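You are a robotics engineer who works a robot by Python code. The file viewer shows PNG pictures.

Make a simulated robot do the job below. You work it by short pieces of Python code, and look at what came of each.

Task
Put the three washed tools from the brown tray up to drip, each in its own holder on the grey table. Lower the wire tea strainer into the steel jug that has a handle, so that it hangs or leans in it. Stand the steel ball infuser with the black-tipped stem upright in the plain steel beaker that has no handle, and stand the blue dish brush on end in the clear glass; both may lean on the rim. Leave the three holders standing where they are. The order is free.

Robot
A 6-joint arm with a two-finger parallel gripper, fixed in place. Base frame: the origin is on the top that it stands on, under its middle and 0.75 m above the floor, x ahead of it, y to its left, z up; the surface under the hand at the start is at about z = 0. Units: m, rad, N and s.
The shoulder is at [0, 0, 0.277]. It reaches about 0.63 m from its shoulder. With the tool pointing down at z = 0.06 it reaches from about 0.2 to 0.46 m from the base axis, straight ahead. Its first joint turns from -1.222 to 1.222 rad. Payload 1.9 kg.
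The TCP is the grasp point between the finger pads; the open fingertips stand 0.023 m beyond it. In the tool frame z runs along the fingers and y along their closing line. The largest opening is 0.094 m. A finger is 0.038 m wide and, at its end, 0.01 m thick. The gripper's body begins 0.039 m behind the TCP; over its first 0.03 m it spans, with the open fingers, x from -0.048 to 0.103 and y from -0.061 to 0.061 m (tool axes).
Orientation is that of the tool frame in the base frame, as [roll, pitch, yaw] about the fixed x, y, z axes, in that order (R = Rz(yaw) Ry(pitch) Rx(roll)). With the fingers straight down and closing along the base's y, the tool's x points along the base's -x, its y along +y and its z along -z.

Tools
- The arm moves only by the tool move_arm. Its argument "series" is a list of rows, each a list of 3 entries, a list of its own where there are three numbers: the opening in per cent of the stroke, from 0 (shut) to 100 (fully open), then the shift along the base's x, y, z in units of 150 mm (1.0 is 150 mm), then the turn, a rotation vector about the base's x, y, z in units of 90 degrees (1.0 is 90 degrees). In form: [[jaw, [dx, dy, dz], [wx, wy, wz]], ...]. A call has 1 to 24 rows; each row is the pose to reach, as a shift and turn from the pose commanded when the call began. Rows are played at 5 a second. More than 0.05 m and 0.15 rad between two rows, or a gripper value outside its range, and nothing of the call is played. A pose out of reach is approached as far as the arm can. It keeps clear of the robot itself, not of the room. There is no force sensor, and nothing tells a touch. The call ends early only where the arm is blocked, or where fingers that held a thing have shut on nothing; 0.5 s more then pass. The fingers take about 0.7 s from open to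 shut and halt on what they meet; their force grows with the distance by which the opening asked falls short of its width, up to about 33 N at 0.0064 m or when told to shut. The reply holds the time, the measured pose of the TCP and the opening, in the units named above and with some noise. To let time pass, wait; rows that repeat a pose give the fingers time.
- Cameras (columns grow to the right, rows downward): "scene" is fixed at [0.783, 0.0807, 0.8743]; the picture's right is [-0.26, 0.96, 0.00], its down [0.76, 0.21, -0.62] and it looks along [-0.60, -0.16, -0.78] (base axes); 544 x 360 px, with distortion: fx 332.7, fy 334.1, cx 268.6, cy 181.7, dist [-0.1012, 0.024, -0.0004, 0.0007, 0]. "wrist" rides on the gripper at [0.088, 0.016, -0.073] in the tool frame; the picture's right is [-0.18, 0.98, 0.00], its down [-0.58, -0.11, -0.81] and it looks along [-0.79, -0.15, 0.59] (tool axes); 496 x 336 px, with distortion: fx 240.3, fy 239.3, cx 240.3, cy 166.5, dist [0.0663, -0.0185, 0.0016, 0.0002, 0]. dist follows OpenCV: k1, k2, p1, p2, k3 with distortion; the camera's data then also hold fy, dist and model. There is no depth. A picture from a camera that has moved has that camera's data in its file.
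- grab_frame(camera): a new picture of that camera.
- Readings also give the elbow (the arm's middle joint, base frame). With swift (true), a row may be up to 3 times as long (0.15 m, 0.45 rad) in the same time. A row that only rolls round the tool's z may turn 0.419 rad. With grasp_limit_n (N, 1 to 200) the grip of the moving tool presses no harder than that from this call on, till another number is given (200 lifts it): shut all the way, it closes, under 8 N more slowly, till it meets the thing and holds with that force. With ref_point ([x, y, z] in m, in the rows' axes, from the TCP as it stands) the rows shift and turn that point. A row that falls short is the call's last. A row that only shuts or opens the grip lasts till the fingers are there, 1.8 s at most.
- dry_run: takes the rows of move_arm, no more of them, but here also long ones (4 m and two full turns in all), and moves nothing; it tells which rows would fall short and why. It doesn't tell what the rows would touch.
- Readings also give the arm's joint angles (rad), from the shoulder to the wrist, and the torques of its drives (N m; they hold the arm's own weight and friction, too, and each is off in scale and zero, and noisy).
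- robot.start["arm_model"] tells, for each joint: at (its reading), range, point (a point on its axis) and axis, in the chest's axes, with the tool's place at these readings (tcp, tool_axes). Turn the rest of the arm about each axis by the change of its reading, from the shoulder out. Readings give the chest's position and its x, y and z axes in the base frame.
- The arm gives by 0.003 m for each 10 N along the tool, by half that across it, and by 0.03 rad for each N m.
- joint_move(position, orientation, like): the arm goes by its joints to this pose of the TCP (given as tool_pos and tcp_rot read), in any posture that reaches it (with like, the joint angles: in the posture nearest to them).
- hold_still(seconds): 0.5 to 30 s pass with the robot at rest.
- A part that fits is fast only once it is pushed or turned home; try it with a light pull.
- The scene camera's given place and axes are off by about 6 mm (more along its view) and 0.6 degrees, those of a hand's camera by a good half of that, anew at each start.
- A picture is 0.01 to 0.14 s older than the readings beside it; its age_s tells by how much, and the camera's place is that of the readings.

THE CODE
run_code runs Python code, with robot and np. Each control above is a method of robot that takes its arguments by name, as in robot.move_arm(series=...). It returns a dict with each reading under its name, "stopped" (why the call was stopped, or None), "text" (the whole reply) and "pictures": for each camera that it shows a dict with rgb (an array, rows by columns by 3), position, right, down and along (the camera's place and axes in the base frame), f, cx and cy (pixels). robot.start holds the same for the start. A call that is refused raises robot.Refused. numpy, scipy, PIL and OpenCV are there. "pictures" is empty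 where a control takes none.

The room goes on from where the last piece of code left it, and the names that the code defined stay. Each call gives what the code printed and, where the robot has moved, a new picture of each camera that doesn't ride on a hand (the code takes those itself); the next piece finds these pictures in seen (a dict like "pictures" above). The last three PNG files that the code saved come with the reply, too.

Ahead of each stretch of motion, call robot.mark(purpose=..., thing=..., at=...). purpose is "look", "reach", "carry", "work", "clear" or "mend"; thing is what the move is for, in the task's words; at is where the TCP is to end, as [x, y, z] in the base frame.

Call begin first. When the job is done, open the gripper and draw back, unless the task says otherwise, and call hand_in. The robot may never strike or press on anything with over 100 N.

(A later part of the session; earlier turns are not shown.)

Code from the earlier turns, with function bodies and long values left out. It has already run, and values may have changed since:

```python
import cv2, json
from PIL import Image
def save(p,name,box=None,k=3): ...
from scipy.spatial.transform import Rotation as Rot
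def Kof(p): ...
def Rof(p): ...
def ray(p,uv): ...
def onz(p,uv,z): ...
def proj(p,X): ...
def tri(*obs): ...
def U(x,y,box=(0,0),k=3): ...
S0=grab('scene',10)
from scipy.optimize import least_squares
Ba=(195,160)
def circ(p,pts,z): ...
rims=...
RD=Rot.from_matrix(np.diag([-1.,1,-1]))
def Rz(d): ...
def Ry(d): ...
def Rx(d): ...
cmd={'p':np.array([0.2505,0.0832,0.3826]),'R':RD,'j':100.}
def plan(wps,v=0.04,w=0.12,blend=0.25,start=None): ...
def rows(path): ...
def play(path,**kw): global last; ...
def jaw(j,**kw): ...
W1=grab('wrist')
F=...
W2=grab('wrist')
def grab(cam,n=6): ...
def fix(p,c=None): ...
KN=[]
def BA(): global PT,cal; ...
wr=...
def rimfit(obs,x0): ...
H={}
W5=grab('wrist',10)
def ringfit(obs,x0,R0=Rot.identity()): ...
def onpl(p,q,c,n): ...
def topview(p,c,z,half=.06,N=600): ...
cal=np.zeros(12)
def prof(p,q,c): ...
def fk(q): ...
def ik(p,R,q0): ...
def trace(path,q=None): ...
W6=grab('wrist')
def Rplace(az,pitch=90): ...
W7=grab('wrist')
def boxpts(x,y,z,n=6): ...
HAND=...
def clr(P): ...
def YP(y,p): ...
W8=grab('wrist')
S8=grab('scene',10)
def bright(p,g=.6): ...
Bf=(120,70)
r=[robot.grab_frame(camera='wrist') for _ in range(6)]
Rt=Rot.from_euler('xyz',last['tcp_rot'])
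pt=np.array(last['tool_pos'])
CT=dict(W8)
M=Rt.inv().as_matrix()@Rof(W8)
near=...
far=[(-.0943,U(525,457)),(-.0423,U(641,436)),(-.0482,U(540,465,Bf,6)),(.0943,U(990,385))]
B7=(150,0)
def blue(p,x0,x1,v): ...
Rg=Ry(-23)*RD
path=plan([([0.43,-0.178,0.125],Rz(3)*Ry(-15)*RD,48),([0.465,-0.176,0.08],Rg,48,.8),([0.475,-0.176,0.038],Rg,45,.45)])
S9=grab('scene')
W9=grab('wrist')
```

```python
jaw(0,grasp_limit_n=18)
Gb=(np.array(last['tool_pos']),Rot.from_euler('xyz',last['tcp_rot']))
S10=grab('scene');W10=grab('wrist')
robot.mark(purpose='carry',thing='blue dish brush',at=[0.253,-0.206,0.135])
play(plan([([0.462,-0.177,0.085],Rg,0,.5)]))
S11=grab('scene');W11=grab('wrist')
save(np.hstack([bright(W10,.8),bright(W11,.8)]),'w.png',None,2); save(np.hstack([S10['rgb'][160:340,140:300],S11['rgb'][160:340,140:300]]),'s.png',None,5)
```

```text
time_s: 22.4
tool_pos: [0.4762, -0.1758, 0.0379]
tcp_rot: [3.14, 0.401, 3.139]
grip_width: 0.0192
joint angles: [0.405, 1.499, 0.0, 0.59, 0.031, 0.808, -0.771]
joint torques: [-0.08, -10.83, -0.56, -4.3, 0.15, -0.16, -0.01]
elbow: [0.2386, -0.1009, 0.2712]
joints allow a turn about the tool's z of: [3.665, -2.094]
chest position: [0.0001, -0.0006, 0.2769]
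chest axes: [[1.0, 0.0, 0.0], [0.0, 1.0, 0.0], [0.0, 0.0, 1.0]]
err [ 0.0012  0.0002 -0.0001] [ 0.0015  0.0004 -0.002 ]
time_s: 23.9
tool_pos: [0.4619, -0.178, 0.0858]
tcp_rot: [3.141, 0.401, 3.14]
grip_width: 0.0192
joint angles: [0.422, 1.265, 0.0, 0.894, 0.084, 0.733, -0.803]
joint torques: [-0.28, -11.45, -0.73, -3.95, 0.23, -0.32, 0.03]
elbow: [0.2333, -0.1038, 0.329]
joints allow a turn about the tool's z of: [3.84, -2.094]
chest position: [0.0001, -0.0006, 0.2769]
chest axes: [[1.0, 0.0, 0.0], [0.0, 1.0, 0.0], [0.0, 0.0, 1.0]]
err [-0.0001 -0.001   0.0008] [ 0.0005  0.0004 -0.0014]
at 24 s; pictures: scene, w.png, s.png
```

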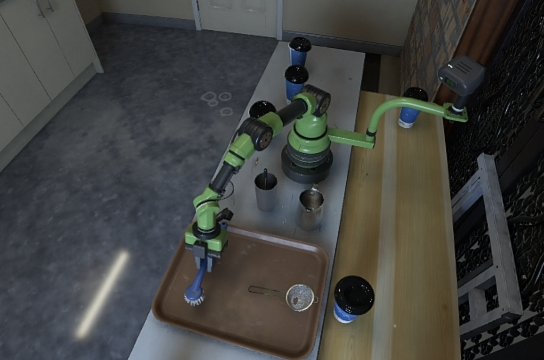

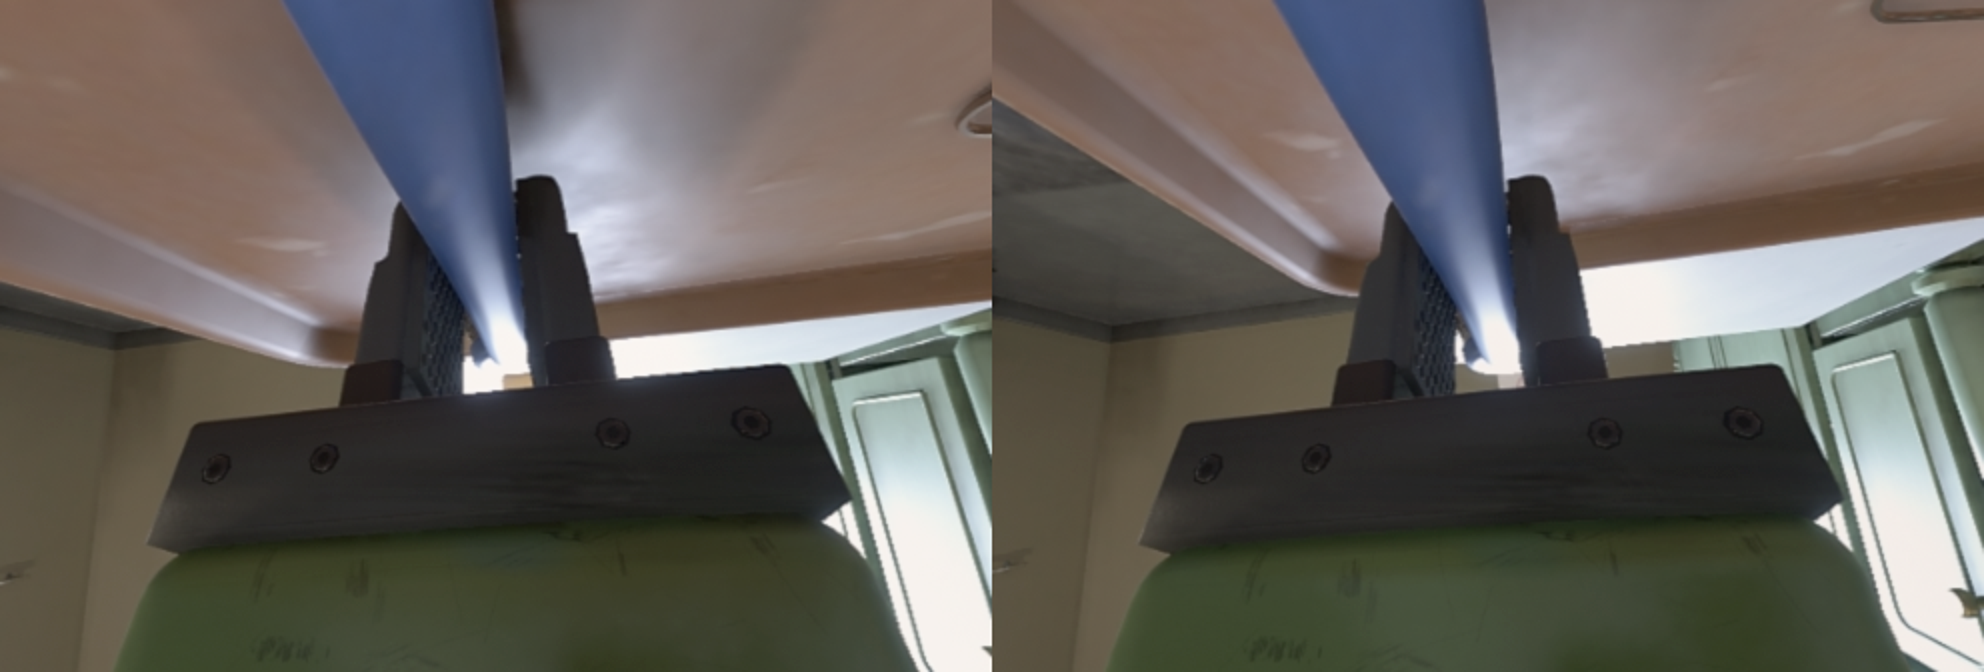

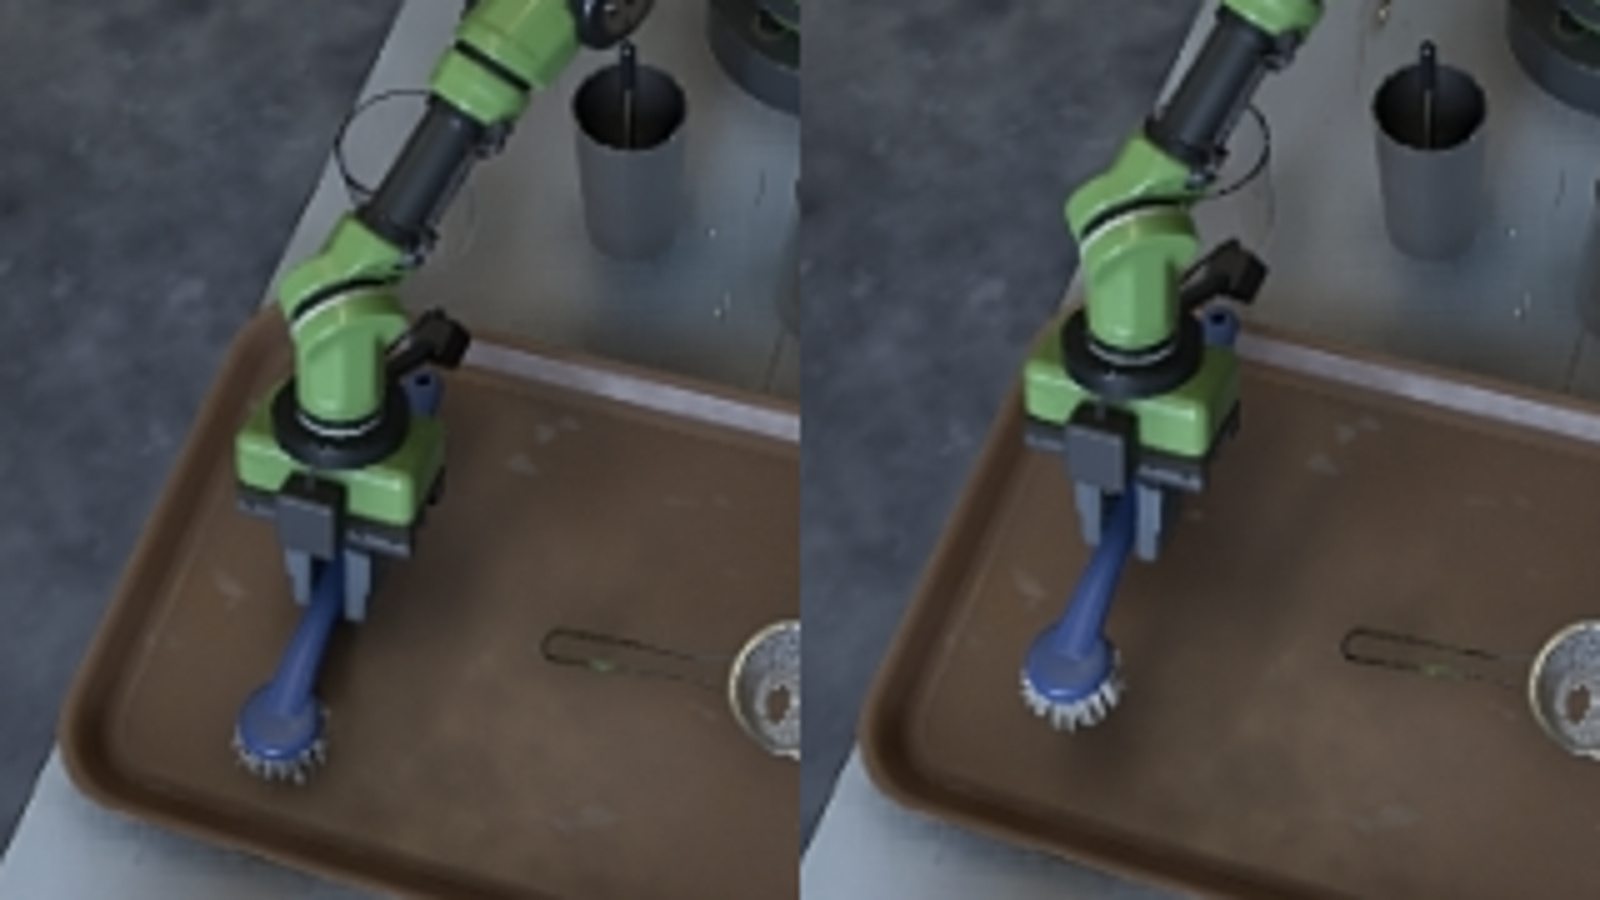

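```python
BR=Gb[1].inv().apply(np.vstack([boxpts((.346,.55),(-.189,-.164),(.008,.042)),boxpts((.546,.598),(-.2,-.15),(.004,.04),3)])-Gb[0])
headT=Gb[1].inv().apply([.095,.0005,-.017]);tipT=Gb[1].inv().apply([.121,.0005,-.032])
n='glass';H[n]=rimfit([(fix(S0),[U(*q,Ba,10) for q in rims[n]])]+[(fix(p),[U(*q) for q in qs]) for p,qs in wr[n]],H[n][0]);print(H[n]);G=H[n][0]
GL=G[:2]+[0,.0005]
Rp=YP(56,90);hoff=Rp.apply(headT);pa=np.r_[GL-hoff[:2],.232];print(pa)
path=plan([([0.41,-0.185,0.17],YP(22,22),0),([0.335,-0.2,0.24],YP(48,58),0),([0.272,-0.205,0.252],YP(56,85),0),(pa,Rp,0,.5)])
q=trace(path);print(len(path),robot.dry_run(series=rows(path))['text'])
print([(min(clr(R.apply(HAND)+p).values()),min(clr(R.apply(BR)+p).values())) for p,R,j in path])
def stretch(im):
    im=im.astype(float);a,b=np.percentile(im,[3,99]);return np.clip((im-a)/(b-a)*255,0,255).astype(np.uint8)
save(stretch(W5['rgb'][0:110,20:150]),'w.png',None,9);save(stretch(S0['rgb'][195:222,205:242]),'s.png',None,25)
th=np.linspace(0,2*np.pi,13)[:-1]
for z in (0,.005,.01,.015): print(z,((proj(fix(S0),[G[0]+.03,G[1]+.016,z])-[205,195]+.5)*25))
```

```text
(array([ 0.2436, -0.2196,  0.0911,  0.0394]), np.float64(0.001153955727104717))
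[ 0.2536 -0.2054  0.232 ]
[ 0.459 -0.178  0.09 ] [ 0.42  1.25  0.    0.89  0.05  0.78 -0.82] 0.0 wr [ 0.397 -0.178  0.246] el [ 0.23  -0.103  0.335]
[ 0.45  -0.179  0.104] [ 0.43  1.22  0.    0.87 -0.04  0.91 -0.88] 0.0 wr [ 0.399 -0.181  0.263] el [ 0.228 -0.104  0.343]
[ 0.439 -0.181  0.122] [ 0.43  1.19  0.    0.83 -0.15  1.08 -0.97] 0.0 wr [ 0.401 -0.184  0.285] el [ 0.225 -0.104  0.351]
[ 0.428 -0.182  0.14 ] [ 0.43  1.17  0.    0.78 -0.26  1.26 -1.07] 0.0 wr [ 0.403 -0.186  0.305] el [ 0.224 -0.103  0.356]
[ 0.417 -0.184  0.158] [ 0.43  1.15  0.    0.71 -0.38  1.45 -1.19] 0.0 wr [ 0.406 -0.186  0.325] el [ 0.223 -0.102  0.359]
[ 0.406 -0.186  0.173] [ 0.42  1.14  0.    0.66 -0.5   1.61 -1.3 ] 0.0 wr [ 0.408 -0.183  0.34 ] el [ 0.223 -0.1    0.362]
[ 0.394 -0.188  0.184] [ 0.41  1.12  0.    0.66 -0.62  1.7  -1.38] 0.0 wr [ 0.409 -0.176  0.35 ] el [ 0.223 -0.096  0.368]
[ 0.383 -0.19   0.195] [ 0.39  1.09  0.    0.68 -0.73  1.77 -1.45] 0.0 wr [ 0.41  -0.168  0.358] el [ 0.222 -0.091  0.375]
[ 0.372 -0.193  0.205] [ 0.37  1.05  0.    0.72 -0.84  1.82 -1.51] 0.0 wr [ 0.409 -0.159  0.365] el [ 0.22  -0.086  0.383]
[ 0.361 -0.195  0.216] [ 0.35  1.02  0.    0.78 -0.94  1.85 -1.57] 0.0 wr [ 0.408 -0.15   0.37 ] el [ 0.217 -0.08   0.392]
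[ 0.35  -0.197  0.226] [ 0.34  0.97  0.    0.85 -1.03  1.87 -1.61] 0.0 wr [ 0.405 -0.141  0.374] el [ 0.214 -0.075  0.402]
[ 0.338 -0.199  0.236] [ 0.32  0.93  0.    0.95 -1.12  1.87 -1.63] 0.0 wr [ 0.4   -0.131  0.375] el [ 0.21  -0.069  0.412]
[ 0.325 -0.201  0.242] [ 0.3   0.88  0.    1.07 -1.21  1.84 -1.6 ] 0.0 wr [ 0.393 -0.12   0.371] el [ 0.205 -0.062  0.422]
[ 0.31  -0.202  0.245] [ 0.27  0.84  0.    1.2  -1.29  1.81 -1.53] 0.0 wr [ 0.384 -0.108  0.361] el [ 0.2   -0.056  0.431]
[ 0.295 -0.203  0.248] [ 0.25  0.8   0.    1.34 -1.39  1.8  -1.45] 0.0 wr [ 0.374 -0.097  0.35 ] el [ 0.196 -0.051  0.438]
[ 0.28  -0.204  0.249] [ 0.24  0.78  0.    1.46 -1.48  1.8  -1.38] 0.0 wr [ 0.362 -0.088  0.337] el [ 0.193 -0.047  0.443]
[ 0.267 -0.205  0.245] [ 0.23  0.78  0.    1.57 -1.55  1.79 -1.29] 0.0 wr [ 0.351 -0.082  0.32 ] el [ 0.193 -0.045  0.444]
[ 0.257 -0.205  0.236] [ 0.23  0.79  0.    1.63 -1.58  1.78 -1.22] 0.0 wr [ 0.343 -0.079  0.304] el [ 0.195 -0.045  0.441]
[ 0.254 -0.205  0.232] [ 0.23  0.8   0.    1.66 -1.59  1.78 -1.19] 0.0 wr [ 0.34  -0.078  0.297] el [ 0.197 -0.045  0.439]
19 every row is in reach
[(0.056, 0.047), (0.055, 0.036), (0.067, 0.034), (0.087, 0.053), (0.111, 0.079), (0.117, 0.092), (0.111, 0.095), (0.109, 0.097), (0.11, 0.1), (0.116, 0.104), (0.12, 0.094), (0.121, 0.081), (0.122, 0.061), (0.112, 0.039), (0.096, 0.029), (0.081, 0.032), (0.066, 0.029), (0.054, 0.021), (0.049, 0.018)]
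0 [[506.9427 498.5914]]
0.005 [[502.6201 476.5744]]
0.01 [[498.2661 454.3874]]
0.015 [[493.8803 432.0285]]
at 24 s; pictures: scene, w.png, s.png
```

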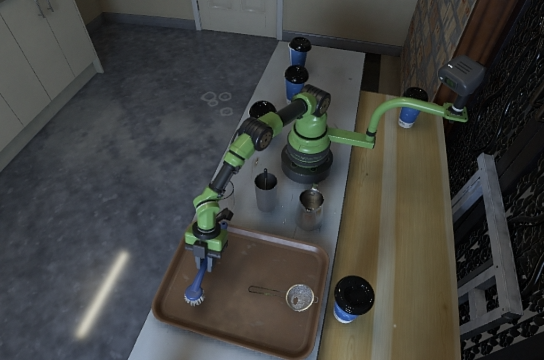

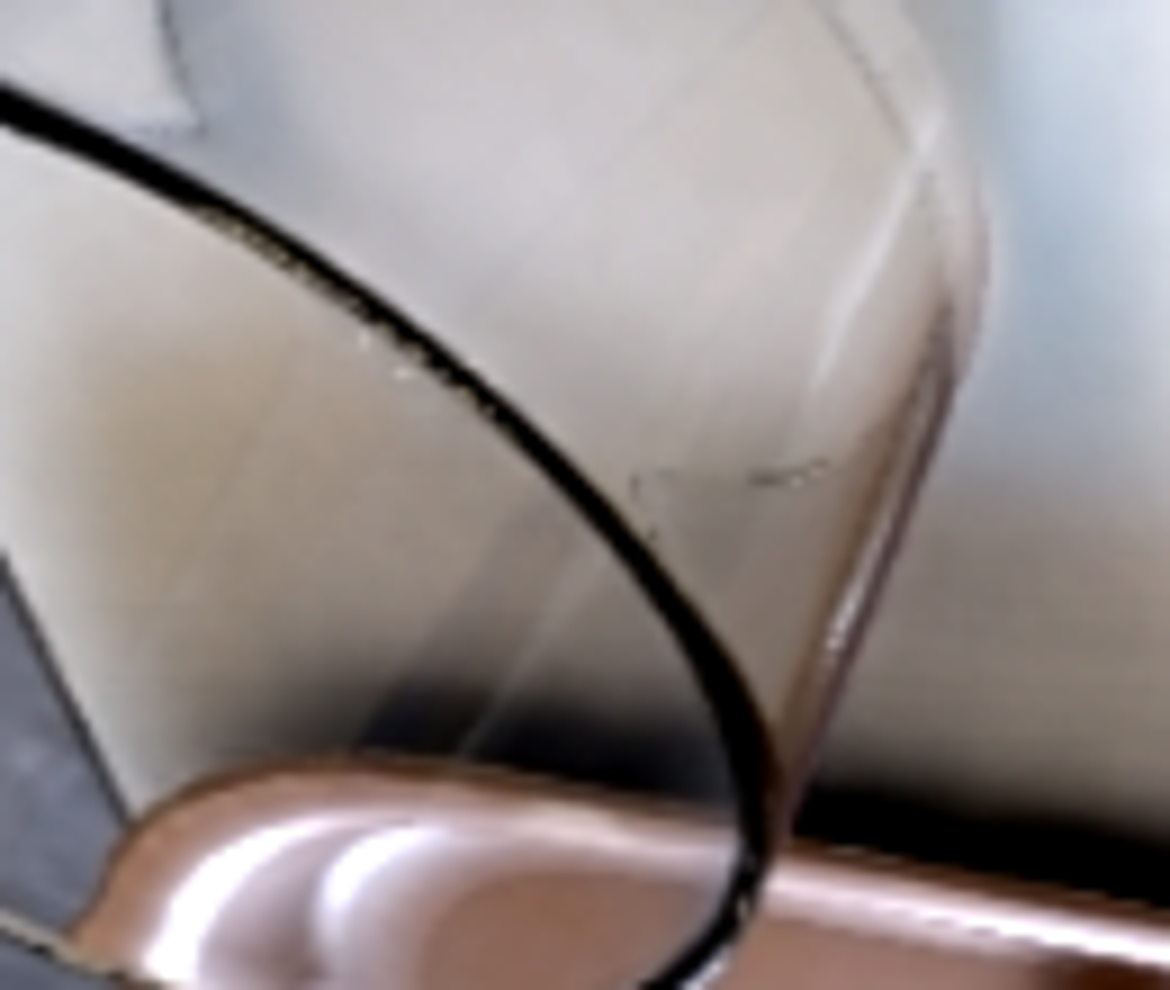

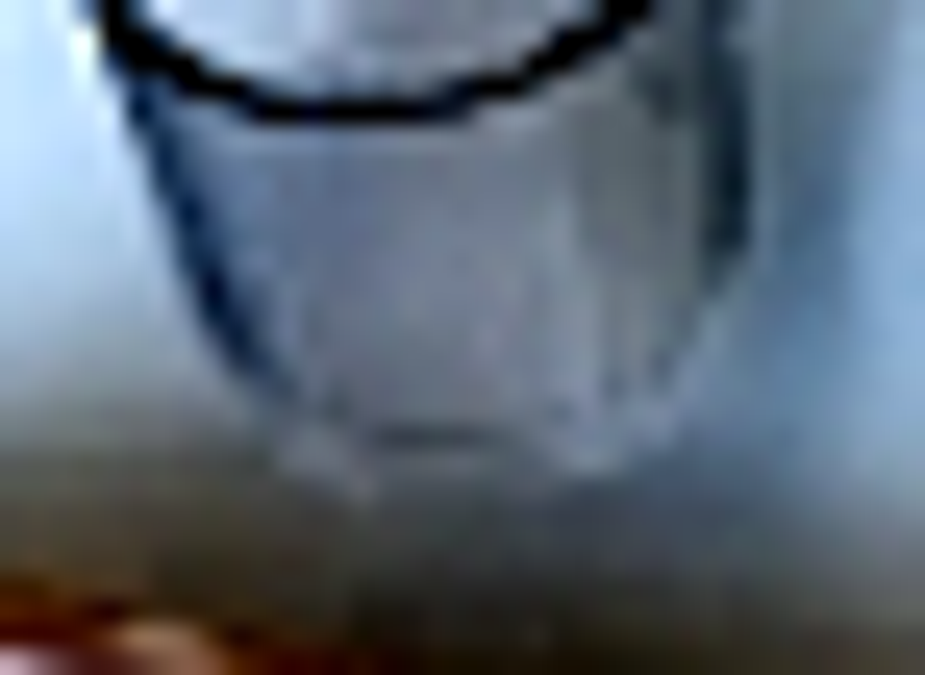

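```python
play(path)
S12=grab('scene');W12=grab('wrist'); save(bright(W12,.8),'w.png',None,3); save(S12,'s.png',(170,110,320,240),8)
```

```text
time_s: 28.3
tool_pos: [0.2545, -0.2069, 0.2333]
tcp_rot: [-3.141, -1.168, -2.167]
grip_width: 0.0192
joint angles: [0.229, 0.798, 0.0, 1.655, -1.593, 1.78, -1.192]
joint torques: [-0.65, -7.79, -0.48, -2.14, -0.29, 0.46, 0.03]
elbow: [0.193, -0.0476, 0.4393]
joints allow a turn about the tool's z of: [4.189, -1.745]
chest position: [0.0001, -0.0006, 0.2769]
chest axes: [[1.0, 0.0, 0.0], [0.0, 1.0, 0.0], [0.0, 0.0, 1.0]]
err [ 0.0009 -0.0015  0.0013] [ 0.001  -0.001  -0.0022]
at 28 s; pictures: scene, w.png, s.png
```

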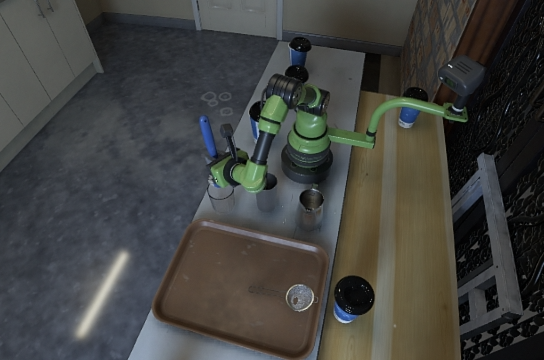

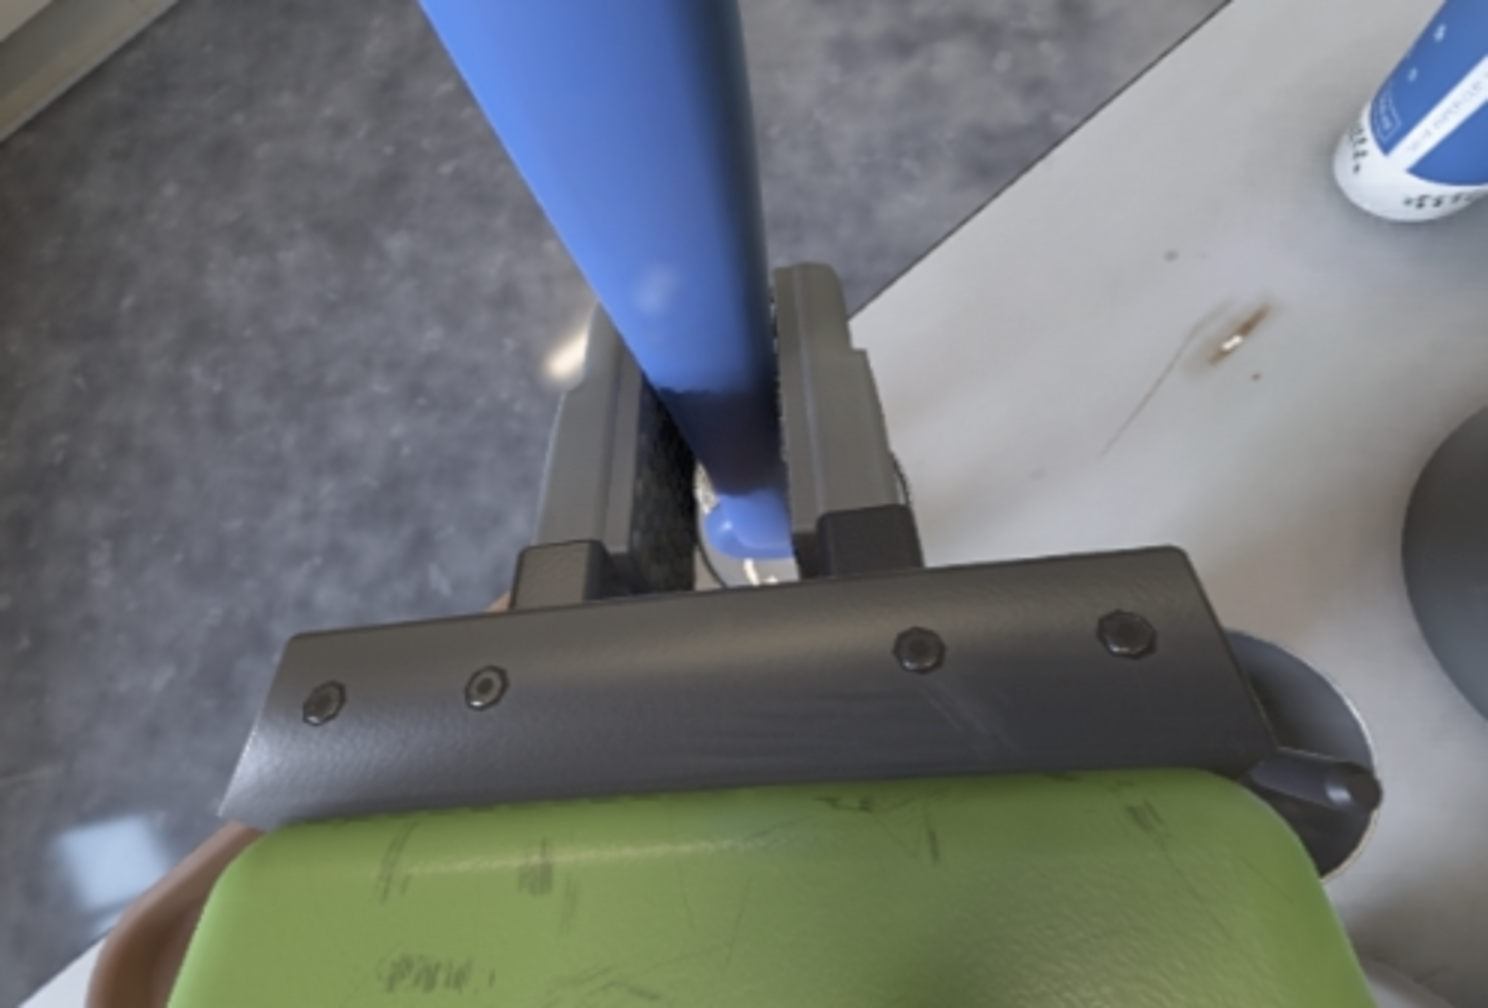

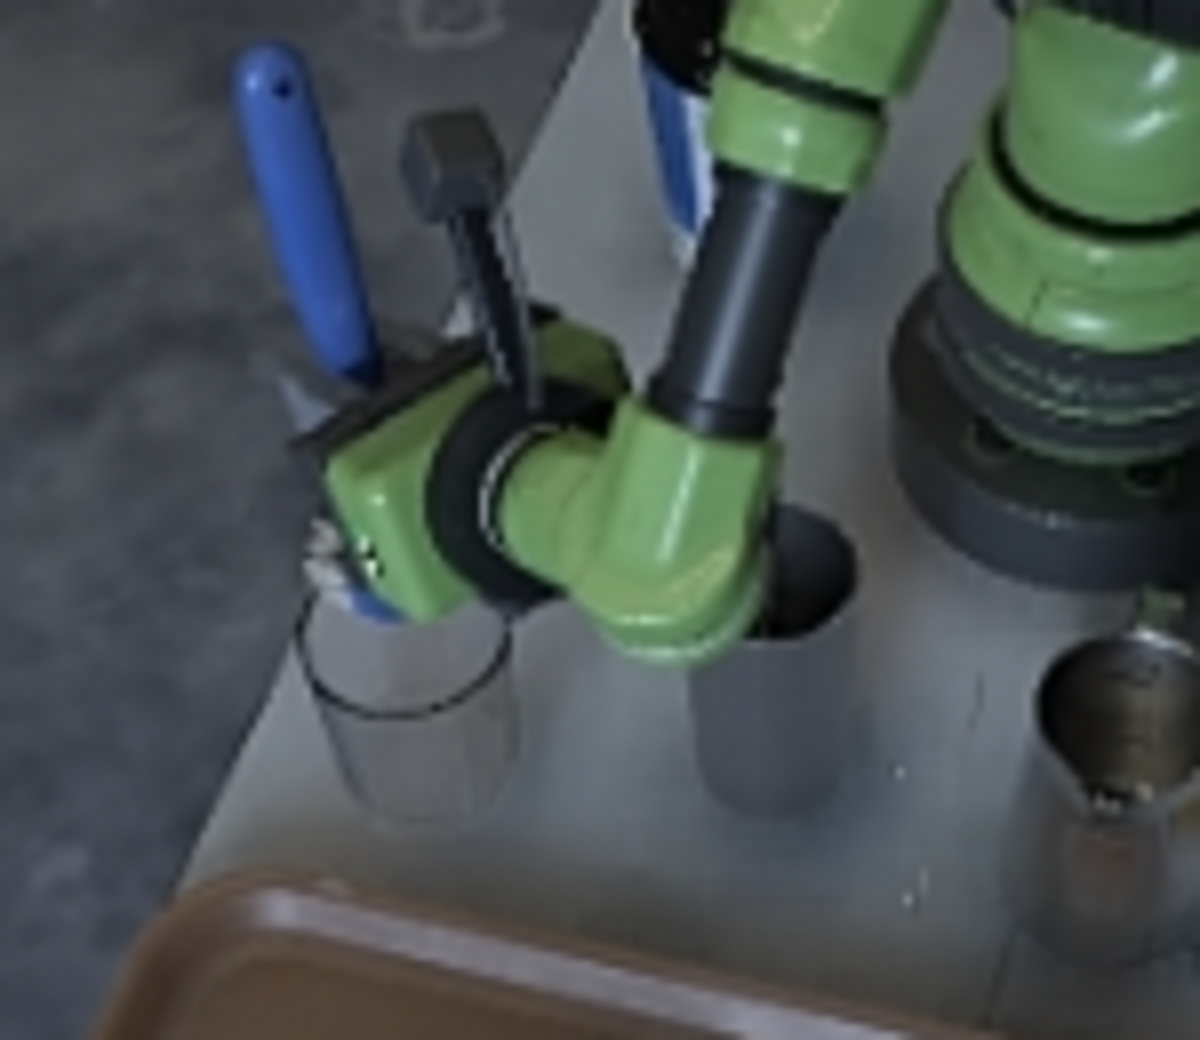

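```python
def overlay(p,sets,name,box,k):
    im=cv2.resize(bright(p,.8)[box[1]:box[3],box[0]:box[2]],None,fx=k,fy=k,interpolation=cv2.INTER_CUBIC).copy()
    for P,c in sets:
        for u in (proj(fix(p),P)-box[:2]+.5)*k: cv2.circle(im,(int(u[0]),int(u[1])),2,c,-1)
    Image.fromarray(im).save(name)
th=np.linspace(0,2*np.pi,40)
def C(c,r): return np.c_[c[0]+r*np.cos(th),c[1]+r*np.sin(th),0*th+c[2]]
def now(): return np.array(last['tool_pos']),Rot.from_euler('xyz',last['tcp_rot'])
def held(P,G0=None):
    G0=G0 or Gb;p,R=now();return (R*G0[1].inv()).apply(np.array(P)-G0[0])+p
sets=[(C(G,G[3]),(255,0,0)),(held(C([.571,-.1755,.034],.02)),(0,255,0)),(held(C([.573,-.1755,.005],.025)),(255,255,0)),(held([[.3555,-.177,.0183]]),(255,255,0))]
overlay(W12,sets,'w.png',(200,120,330,210),10);overlay(S12,sets,'s.png',(185,110,265,225),9)
# lowering path, ending leant 10 deg toward the hand
u=np.array([np.cos(np.radians(56)),np.sin(np.radians(56))])
Re=YP(56,100);pe=np.r_[GL-0.019*u,.012]-Re.apply(tipT);print(pe)
path=plan([(np.r_[pa[:2],.175],Rp,0,.5),(pe,Re,0,.3)])
q=trace(path);print([clr(R.apply(HAND)+p) for p,R,j in path[-2:]])
for p,R,j in path:
    P=(R*Gb[1].inv()).apply(np.vstack([C([.571,-.1755,.036],.02),C([.573,-.1755,.005],.025)])-Gb[0])+p
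    N=(R*Gb[1].inv()).apply(np.array([[.52,-.1755,.043]])-Gb[0])+p
    print(np.hypot(*(P[:,:2]-GL).T).max(),P[:,2].min(),np.hypot(*(N[0,:2]-GL)),N[0,2])
```

```text
[ 0.2629 -0.1917  0.1256]
[ 0.254 -0.205  0.227] [ 0.23  0.82  0.    1.66 -1.59  1.77 -1.17] 0.0 wr [ 0.34  -0.078  0.292] el [ 0.199 -0.046  0.436]
[ 0.254 -0.205  0.212] [ 0.23  0.86  0.    1.66 -1.58  1.74 -1.12] 0.0 wr [ 0.34  -0.078  0.277] el [ 0.205 -0.047  0.427]
[ 0.254 -0.205  0.193] [ 0.23  0.91  0.    1.66 -1.57  1.71 -1.06] 0.0 wr [ 0.34  -0.078  0.258] el [ 0.213 -0.049  0.416]
[ 0.254 -0.205  0.177] [ 0.22  0.97  0.    1.65 -1.57  1.69 -1.01] 0.0 wr [ 0.341 -0.077  0.24 ] el [ 0.221 -0.05   0.403]
[ 0.256 -0.203  0.165] [ 0.21  1.02  0.    1.62 -1.59  1.71 -0.99] 0.0 wr [ 0.343 -0.073  0.225] el [ 0.227 -0.049  0.391]
[ 0.257 -0.2    0.155] [ 0.2   1.07  0.    1.59 -1.61  1.74 -0.98] 0.0 wr [ 0.346 -0.069  0.209] el [ 0.234 -0.047  0.378]
[ 0.259 -0.197  0.146] [ 0.18  1.13  0.    1.56 -1.63  1.78 -0.97] 0.0 wr [ 0.348 -0.065  0.194] el [ 0.239 -0.045  0.365]
[ 0.261 -0.195  0.136] [ 0.17  1.18  0.    1.52 -1.65  1.82 -0.97] 0.0 wr [ 0.351 -0.061  0.179] el [ 0.244 -0.042  0.352]
[ 0.262 -0.192  0.129] [ 0.16  1.23  0.    1.48 -1.67  1.85 -0.98] 0.0 wr [ 0.353 -0.058  0.168] el [ 0.247 -0.041  0.341]
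[ 0.263 -0.192  0.126] [ 0.16  1.24  0.    1.47 -1.68  1.86 -0.98] 0.0 wr [ 0.354 -0.057  0.163] el [ 0.249 -0.04   0.337]
[{'beaker': 0.012, 'infuser': 0.038, 'jug': 0.075, 'glass': 0.013, 'cup': 0.169, 'z': 0.091}, {'beaker': 0.012, 'infuser': 0.038, 'jug': 0.074, 'glass': 0.01, 'cup': 0.168, 'z': 0.088}]
0.029778111481231075 0.10470383784192831 0.022080274410450695 0.1827198397037929
0.029778111481231075 0.08999119296224704 0.022080274410450695 0.16800719482411164
0.029778560211044615 0.07156126640402838 0.022109294058335144 0.14955558243983105
0.029785173516655505 0.05526649419736056 0.022591462838321835 0.13289660613887377
0.029794875757038573 0.0444681333337522 0.02390814781674029 0.12106652089453207
0.029794992491757547 0.03593192177937175 0.025639018145405652 0.11109267404867341
0.029836471223920878 0.027824829814633717 0.027350008603212413 0.10147601185602784
0.029851249167699306 0.019767568531009777 0.029078774579313158 0.09180725515843725
0.029842868336400024 0.013716834815913875 0.0303972878868667 0.08447135964651027
0.02983473015451312 0.011367563932363947 0.030914218981609242 0.0816054253316397
at 28 s; pictures: w.png, s.png
```

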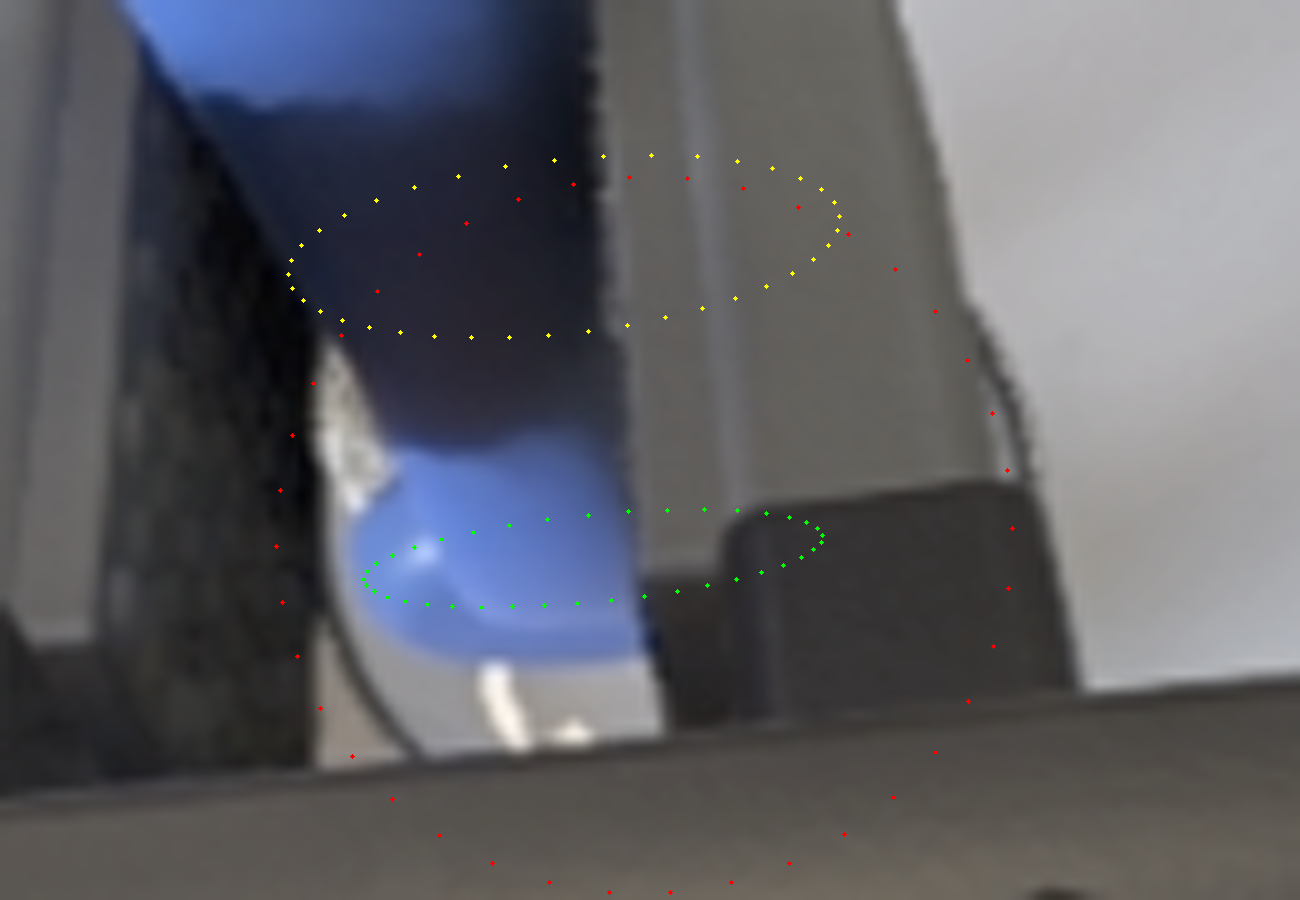

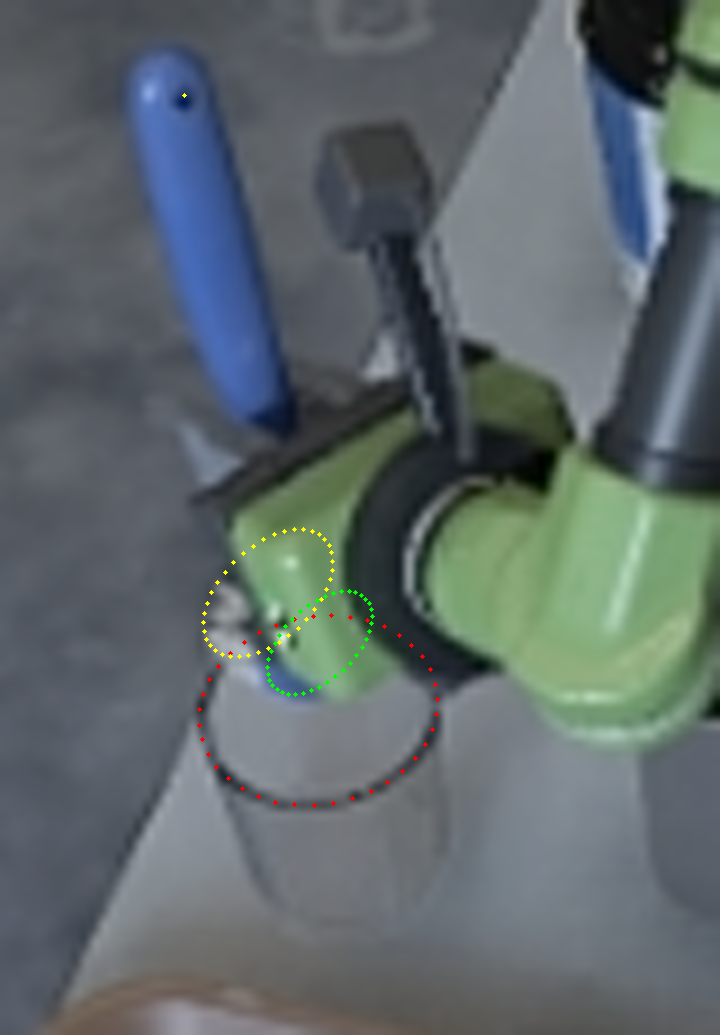

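```python
GL2=GL+0.0018*np.array([-.829,.559])-0.001*u
u2=np.array([np.cos(np.radians(51)),np.sin(np.radians(51))])
Re=YP(51,99);pe=np.r_[GL2-0.0185*u2,.0125]-Re.apply(tipT);print(pe)
Rm=YP(53,90);pm=np.r_[GL2-Rm.apply(headT)[:2],.18]
path=plan([(pm,Rm,0,.5),(pe,Re,0,.3)]);print(clr(Re.apply(HAND)+pe))
robot.mark(purpose='carry',thing='blue dish brush',at=pe.tolist())
play(path)
S13=grab('scene');W13=grab('wrist')
sets=[(C(G,G[3]),(255,0,0)),(held(C([.571,-.1755,.034],.02)),(0,255,0)),(held(C([.573,-.1755,.005],.025)),(255,255,0)),(held([[.3555,-.177,.0183]]),(255,255,0))]
overlay(S13,sets,'s.png',(185,130,300,235),9);save(bright(W13,.8),'w.png',None,3)
```

```text
[ 0.2622 -0.1945  0.127 ]
{'beaker': 0.018, 'infuser': 0.044, 'jug': 0.091, 'glass': 0.011, 'cup': 0.169, 'z': 0.09}
time_s: 30.4
tool_pos: [0.2623, -0.1945, 0.127]
tcp_rot: [-3.138, -1.324, -2.252]
grip_width: 0.0192
joint angles: [0.187, 1.255, 0.0, 1.389, -1.646, 1.916, -1.052]
joint torques: [-0.6, -8.59, -0.54, -2.2, -0.29, 0.69, -0.01]
elbow: [0.2495, -0.0449, 0.3322]
joints allow a turn about the tool's z of: [4.014, -1.92]
chest position: [0.0001, -0.0006, 0.2769]
chest axes: [[1.0, 0.0, 0.0], [0.0, 1.0, 0.0], [0.0, 0.0, 1.0]]
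err [ 0.0001 -0.     -0.    ] [ 0.0014 -0.0022  0.003 ]
at 30 s; pictures: scene, s.png, w.png
```

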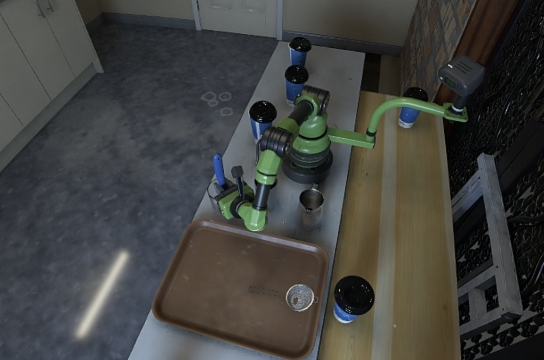

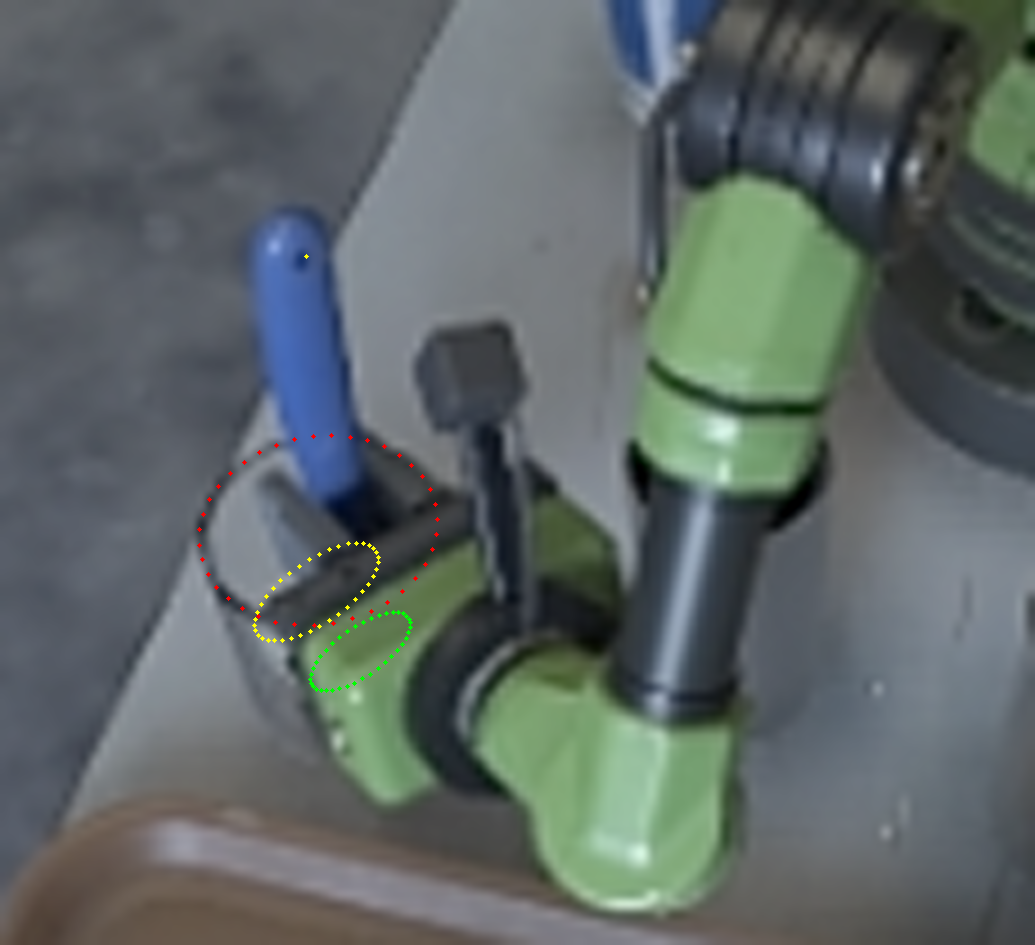

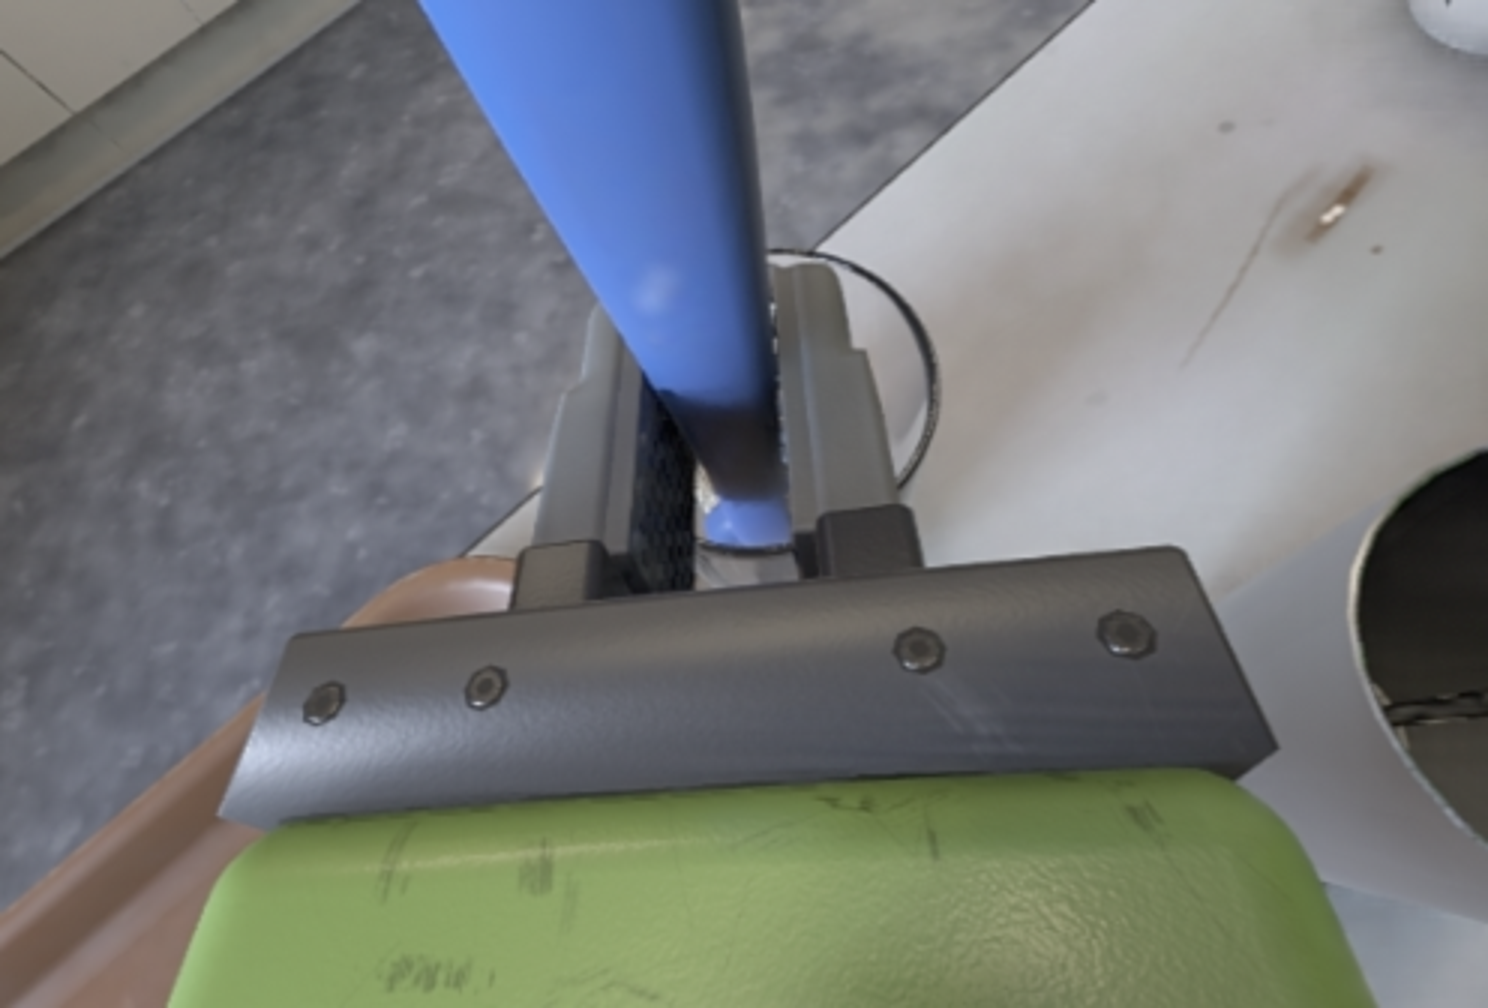

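```python
robot.mark(purpose='clear',thing='blue dish brush',at=[0.315,-0.135,0.15])
play([(cmd['p'],cmd['R'],28),(cmd['p'],cmd['R'],55)])
S14=grab('scene');W14=grab('wrist')
overlay(S14,sets[:1],'s.png',(185,130,300,235),9);save(bright(W14,.8),'w.png',None,3)
```

```text
time_s: 31.4
tool_pos: [0.2625, -0.1945, 0.1269]
tcp_rot: [-3.136, -1.326, -2.262]
grip_width: 0.0521
joint angles: [0.188, 1.258, 0.0, 1.379, -1.646, 1.925, -1.061]
joint torques: [-0.05, -8.96, -0.61, -1.54, -0.2, 0.5, -0.02]
elbow: [0.2491, -0.048, 0.334]
joints allow a turn about the tool's z of: [4.014, -1.92]
chest position: [0.0001, -0.0006, 0.2769]
chest axes: [[1.0, 0.0, 0.0], [0.0, 1.0, 0.0], [0.0, 0.0, 1.0]]
err [ 0.0003 -0.     -0.0001] [-0.0005 -0.0013 -0.0051]
at 31 s; pictures: scene, s.png, w.png
```

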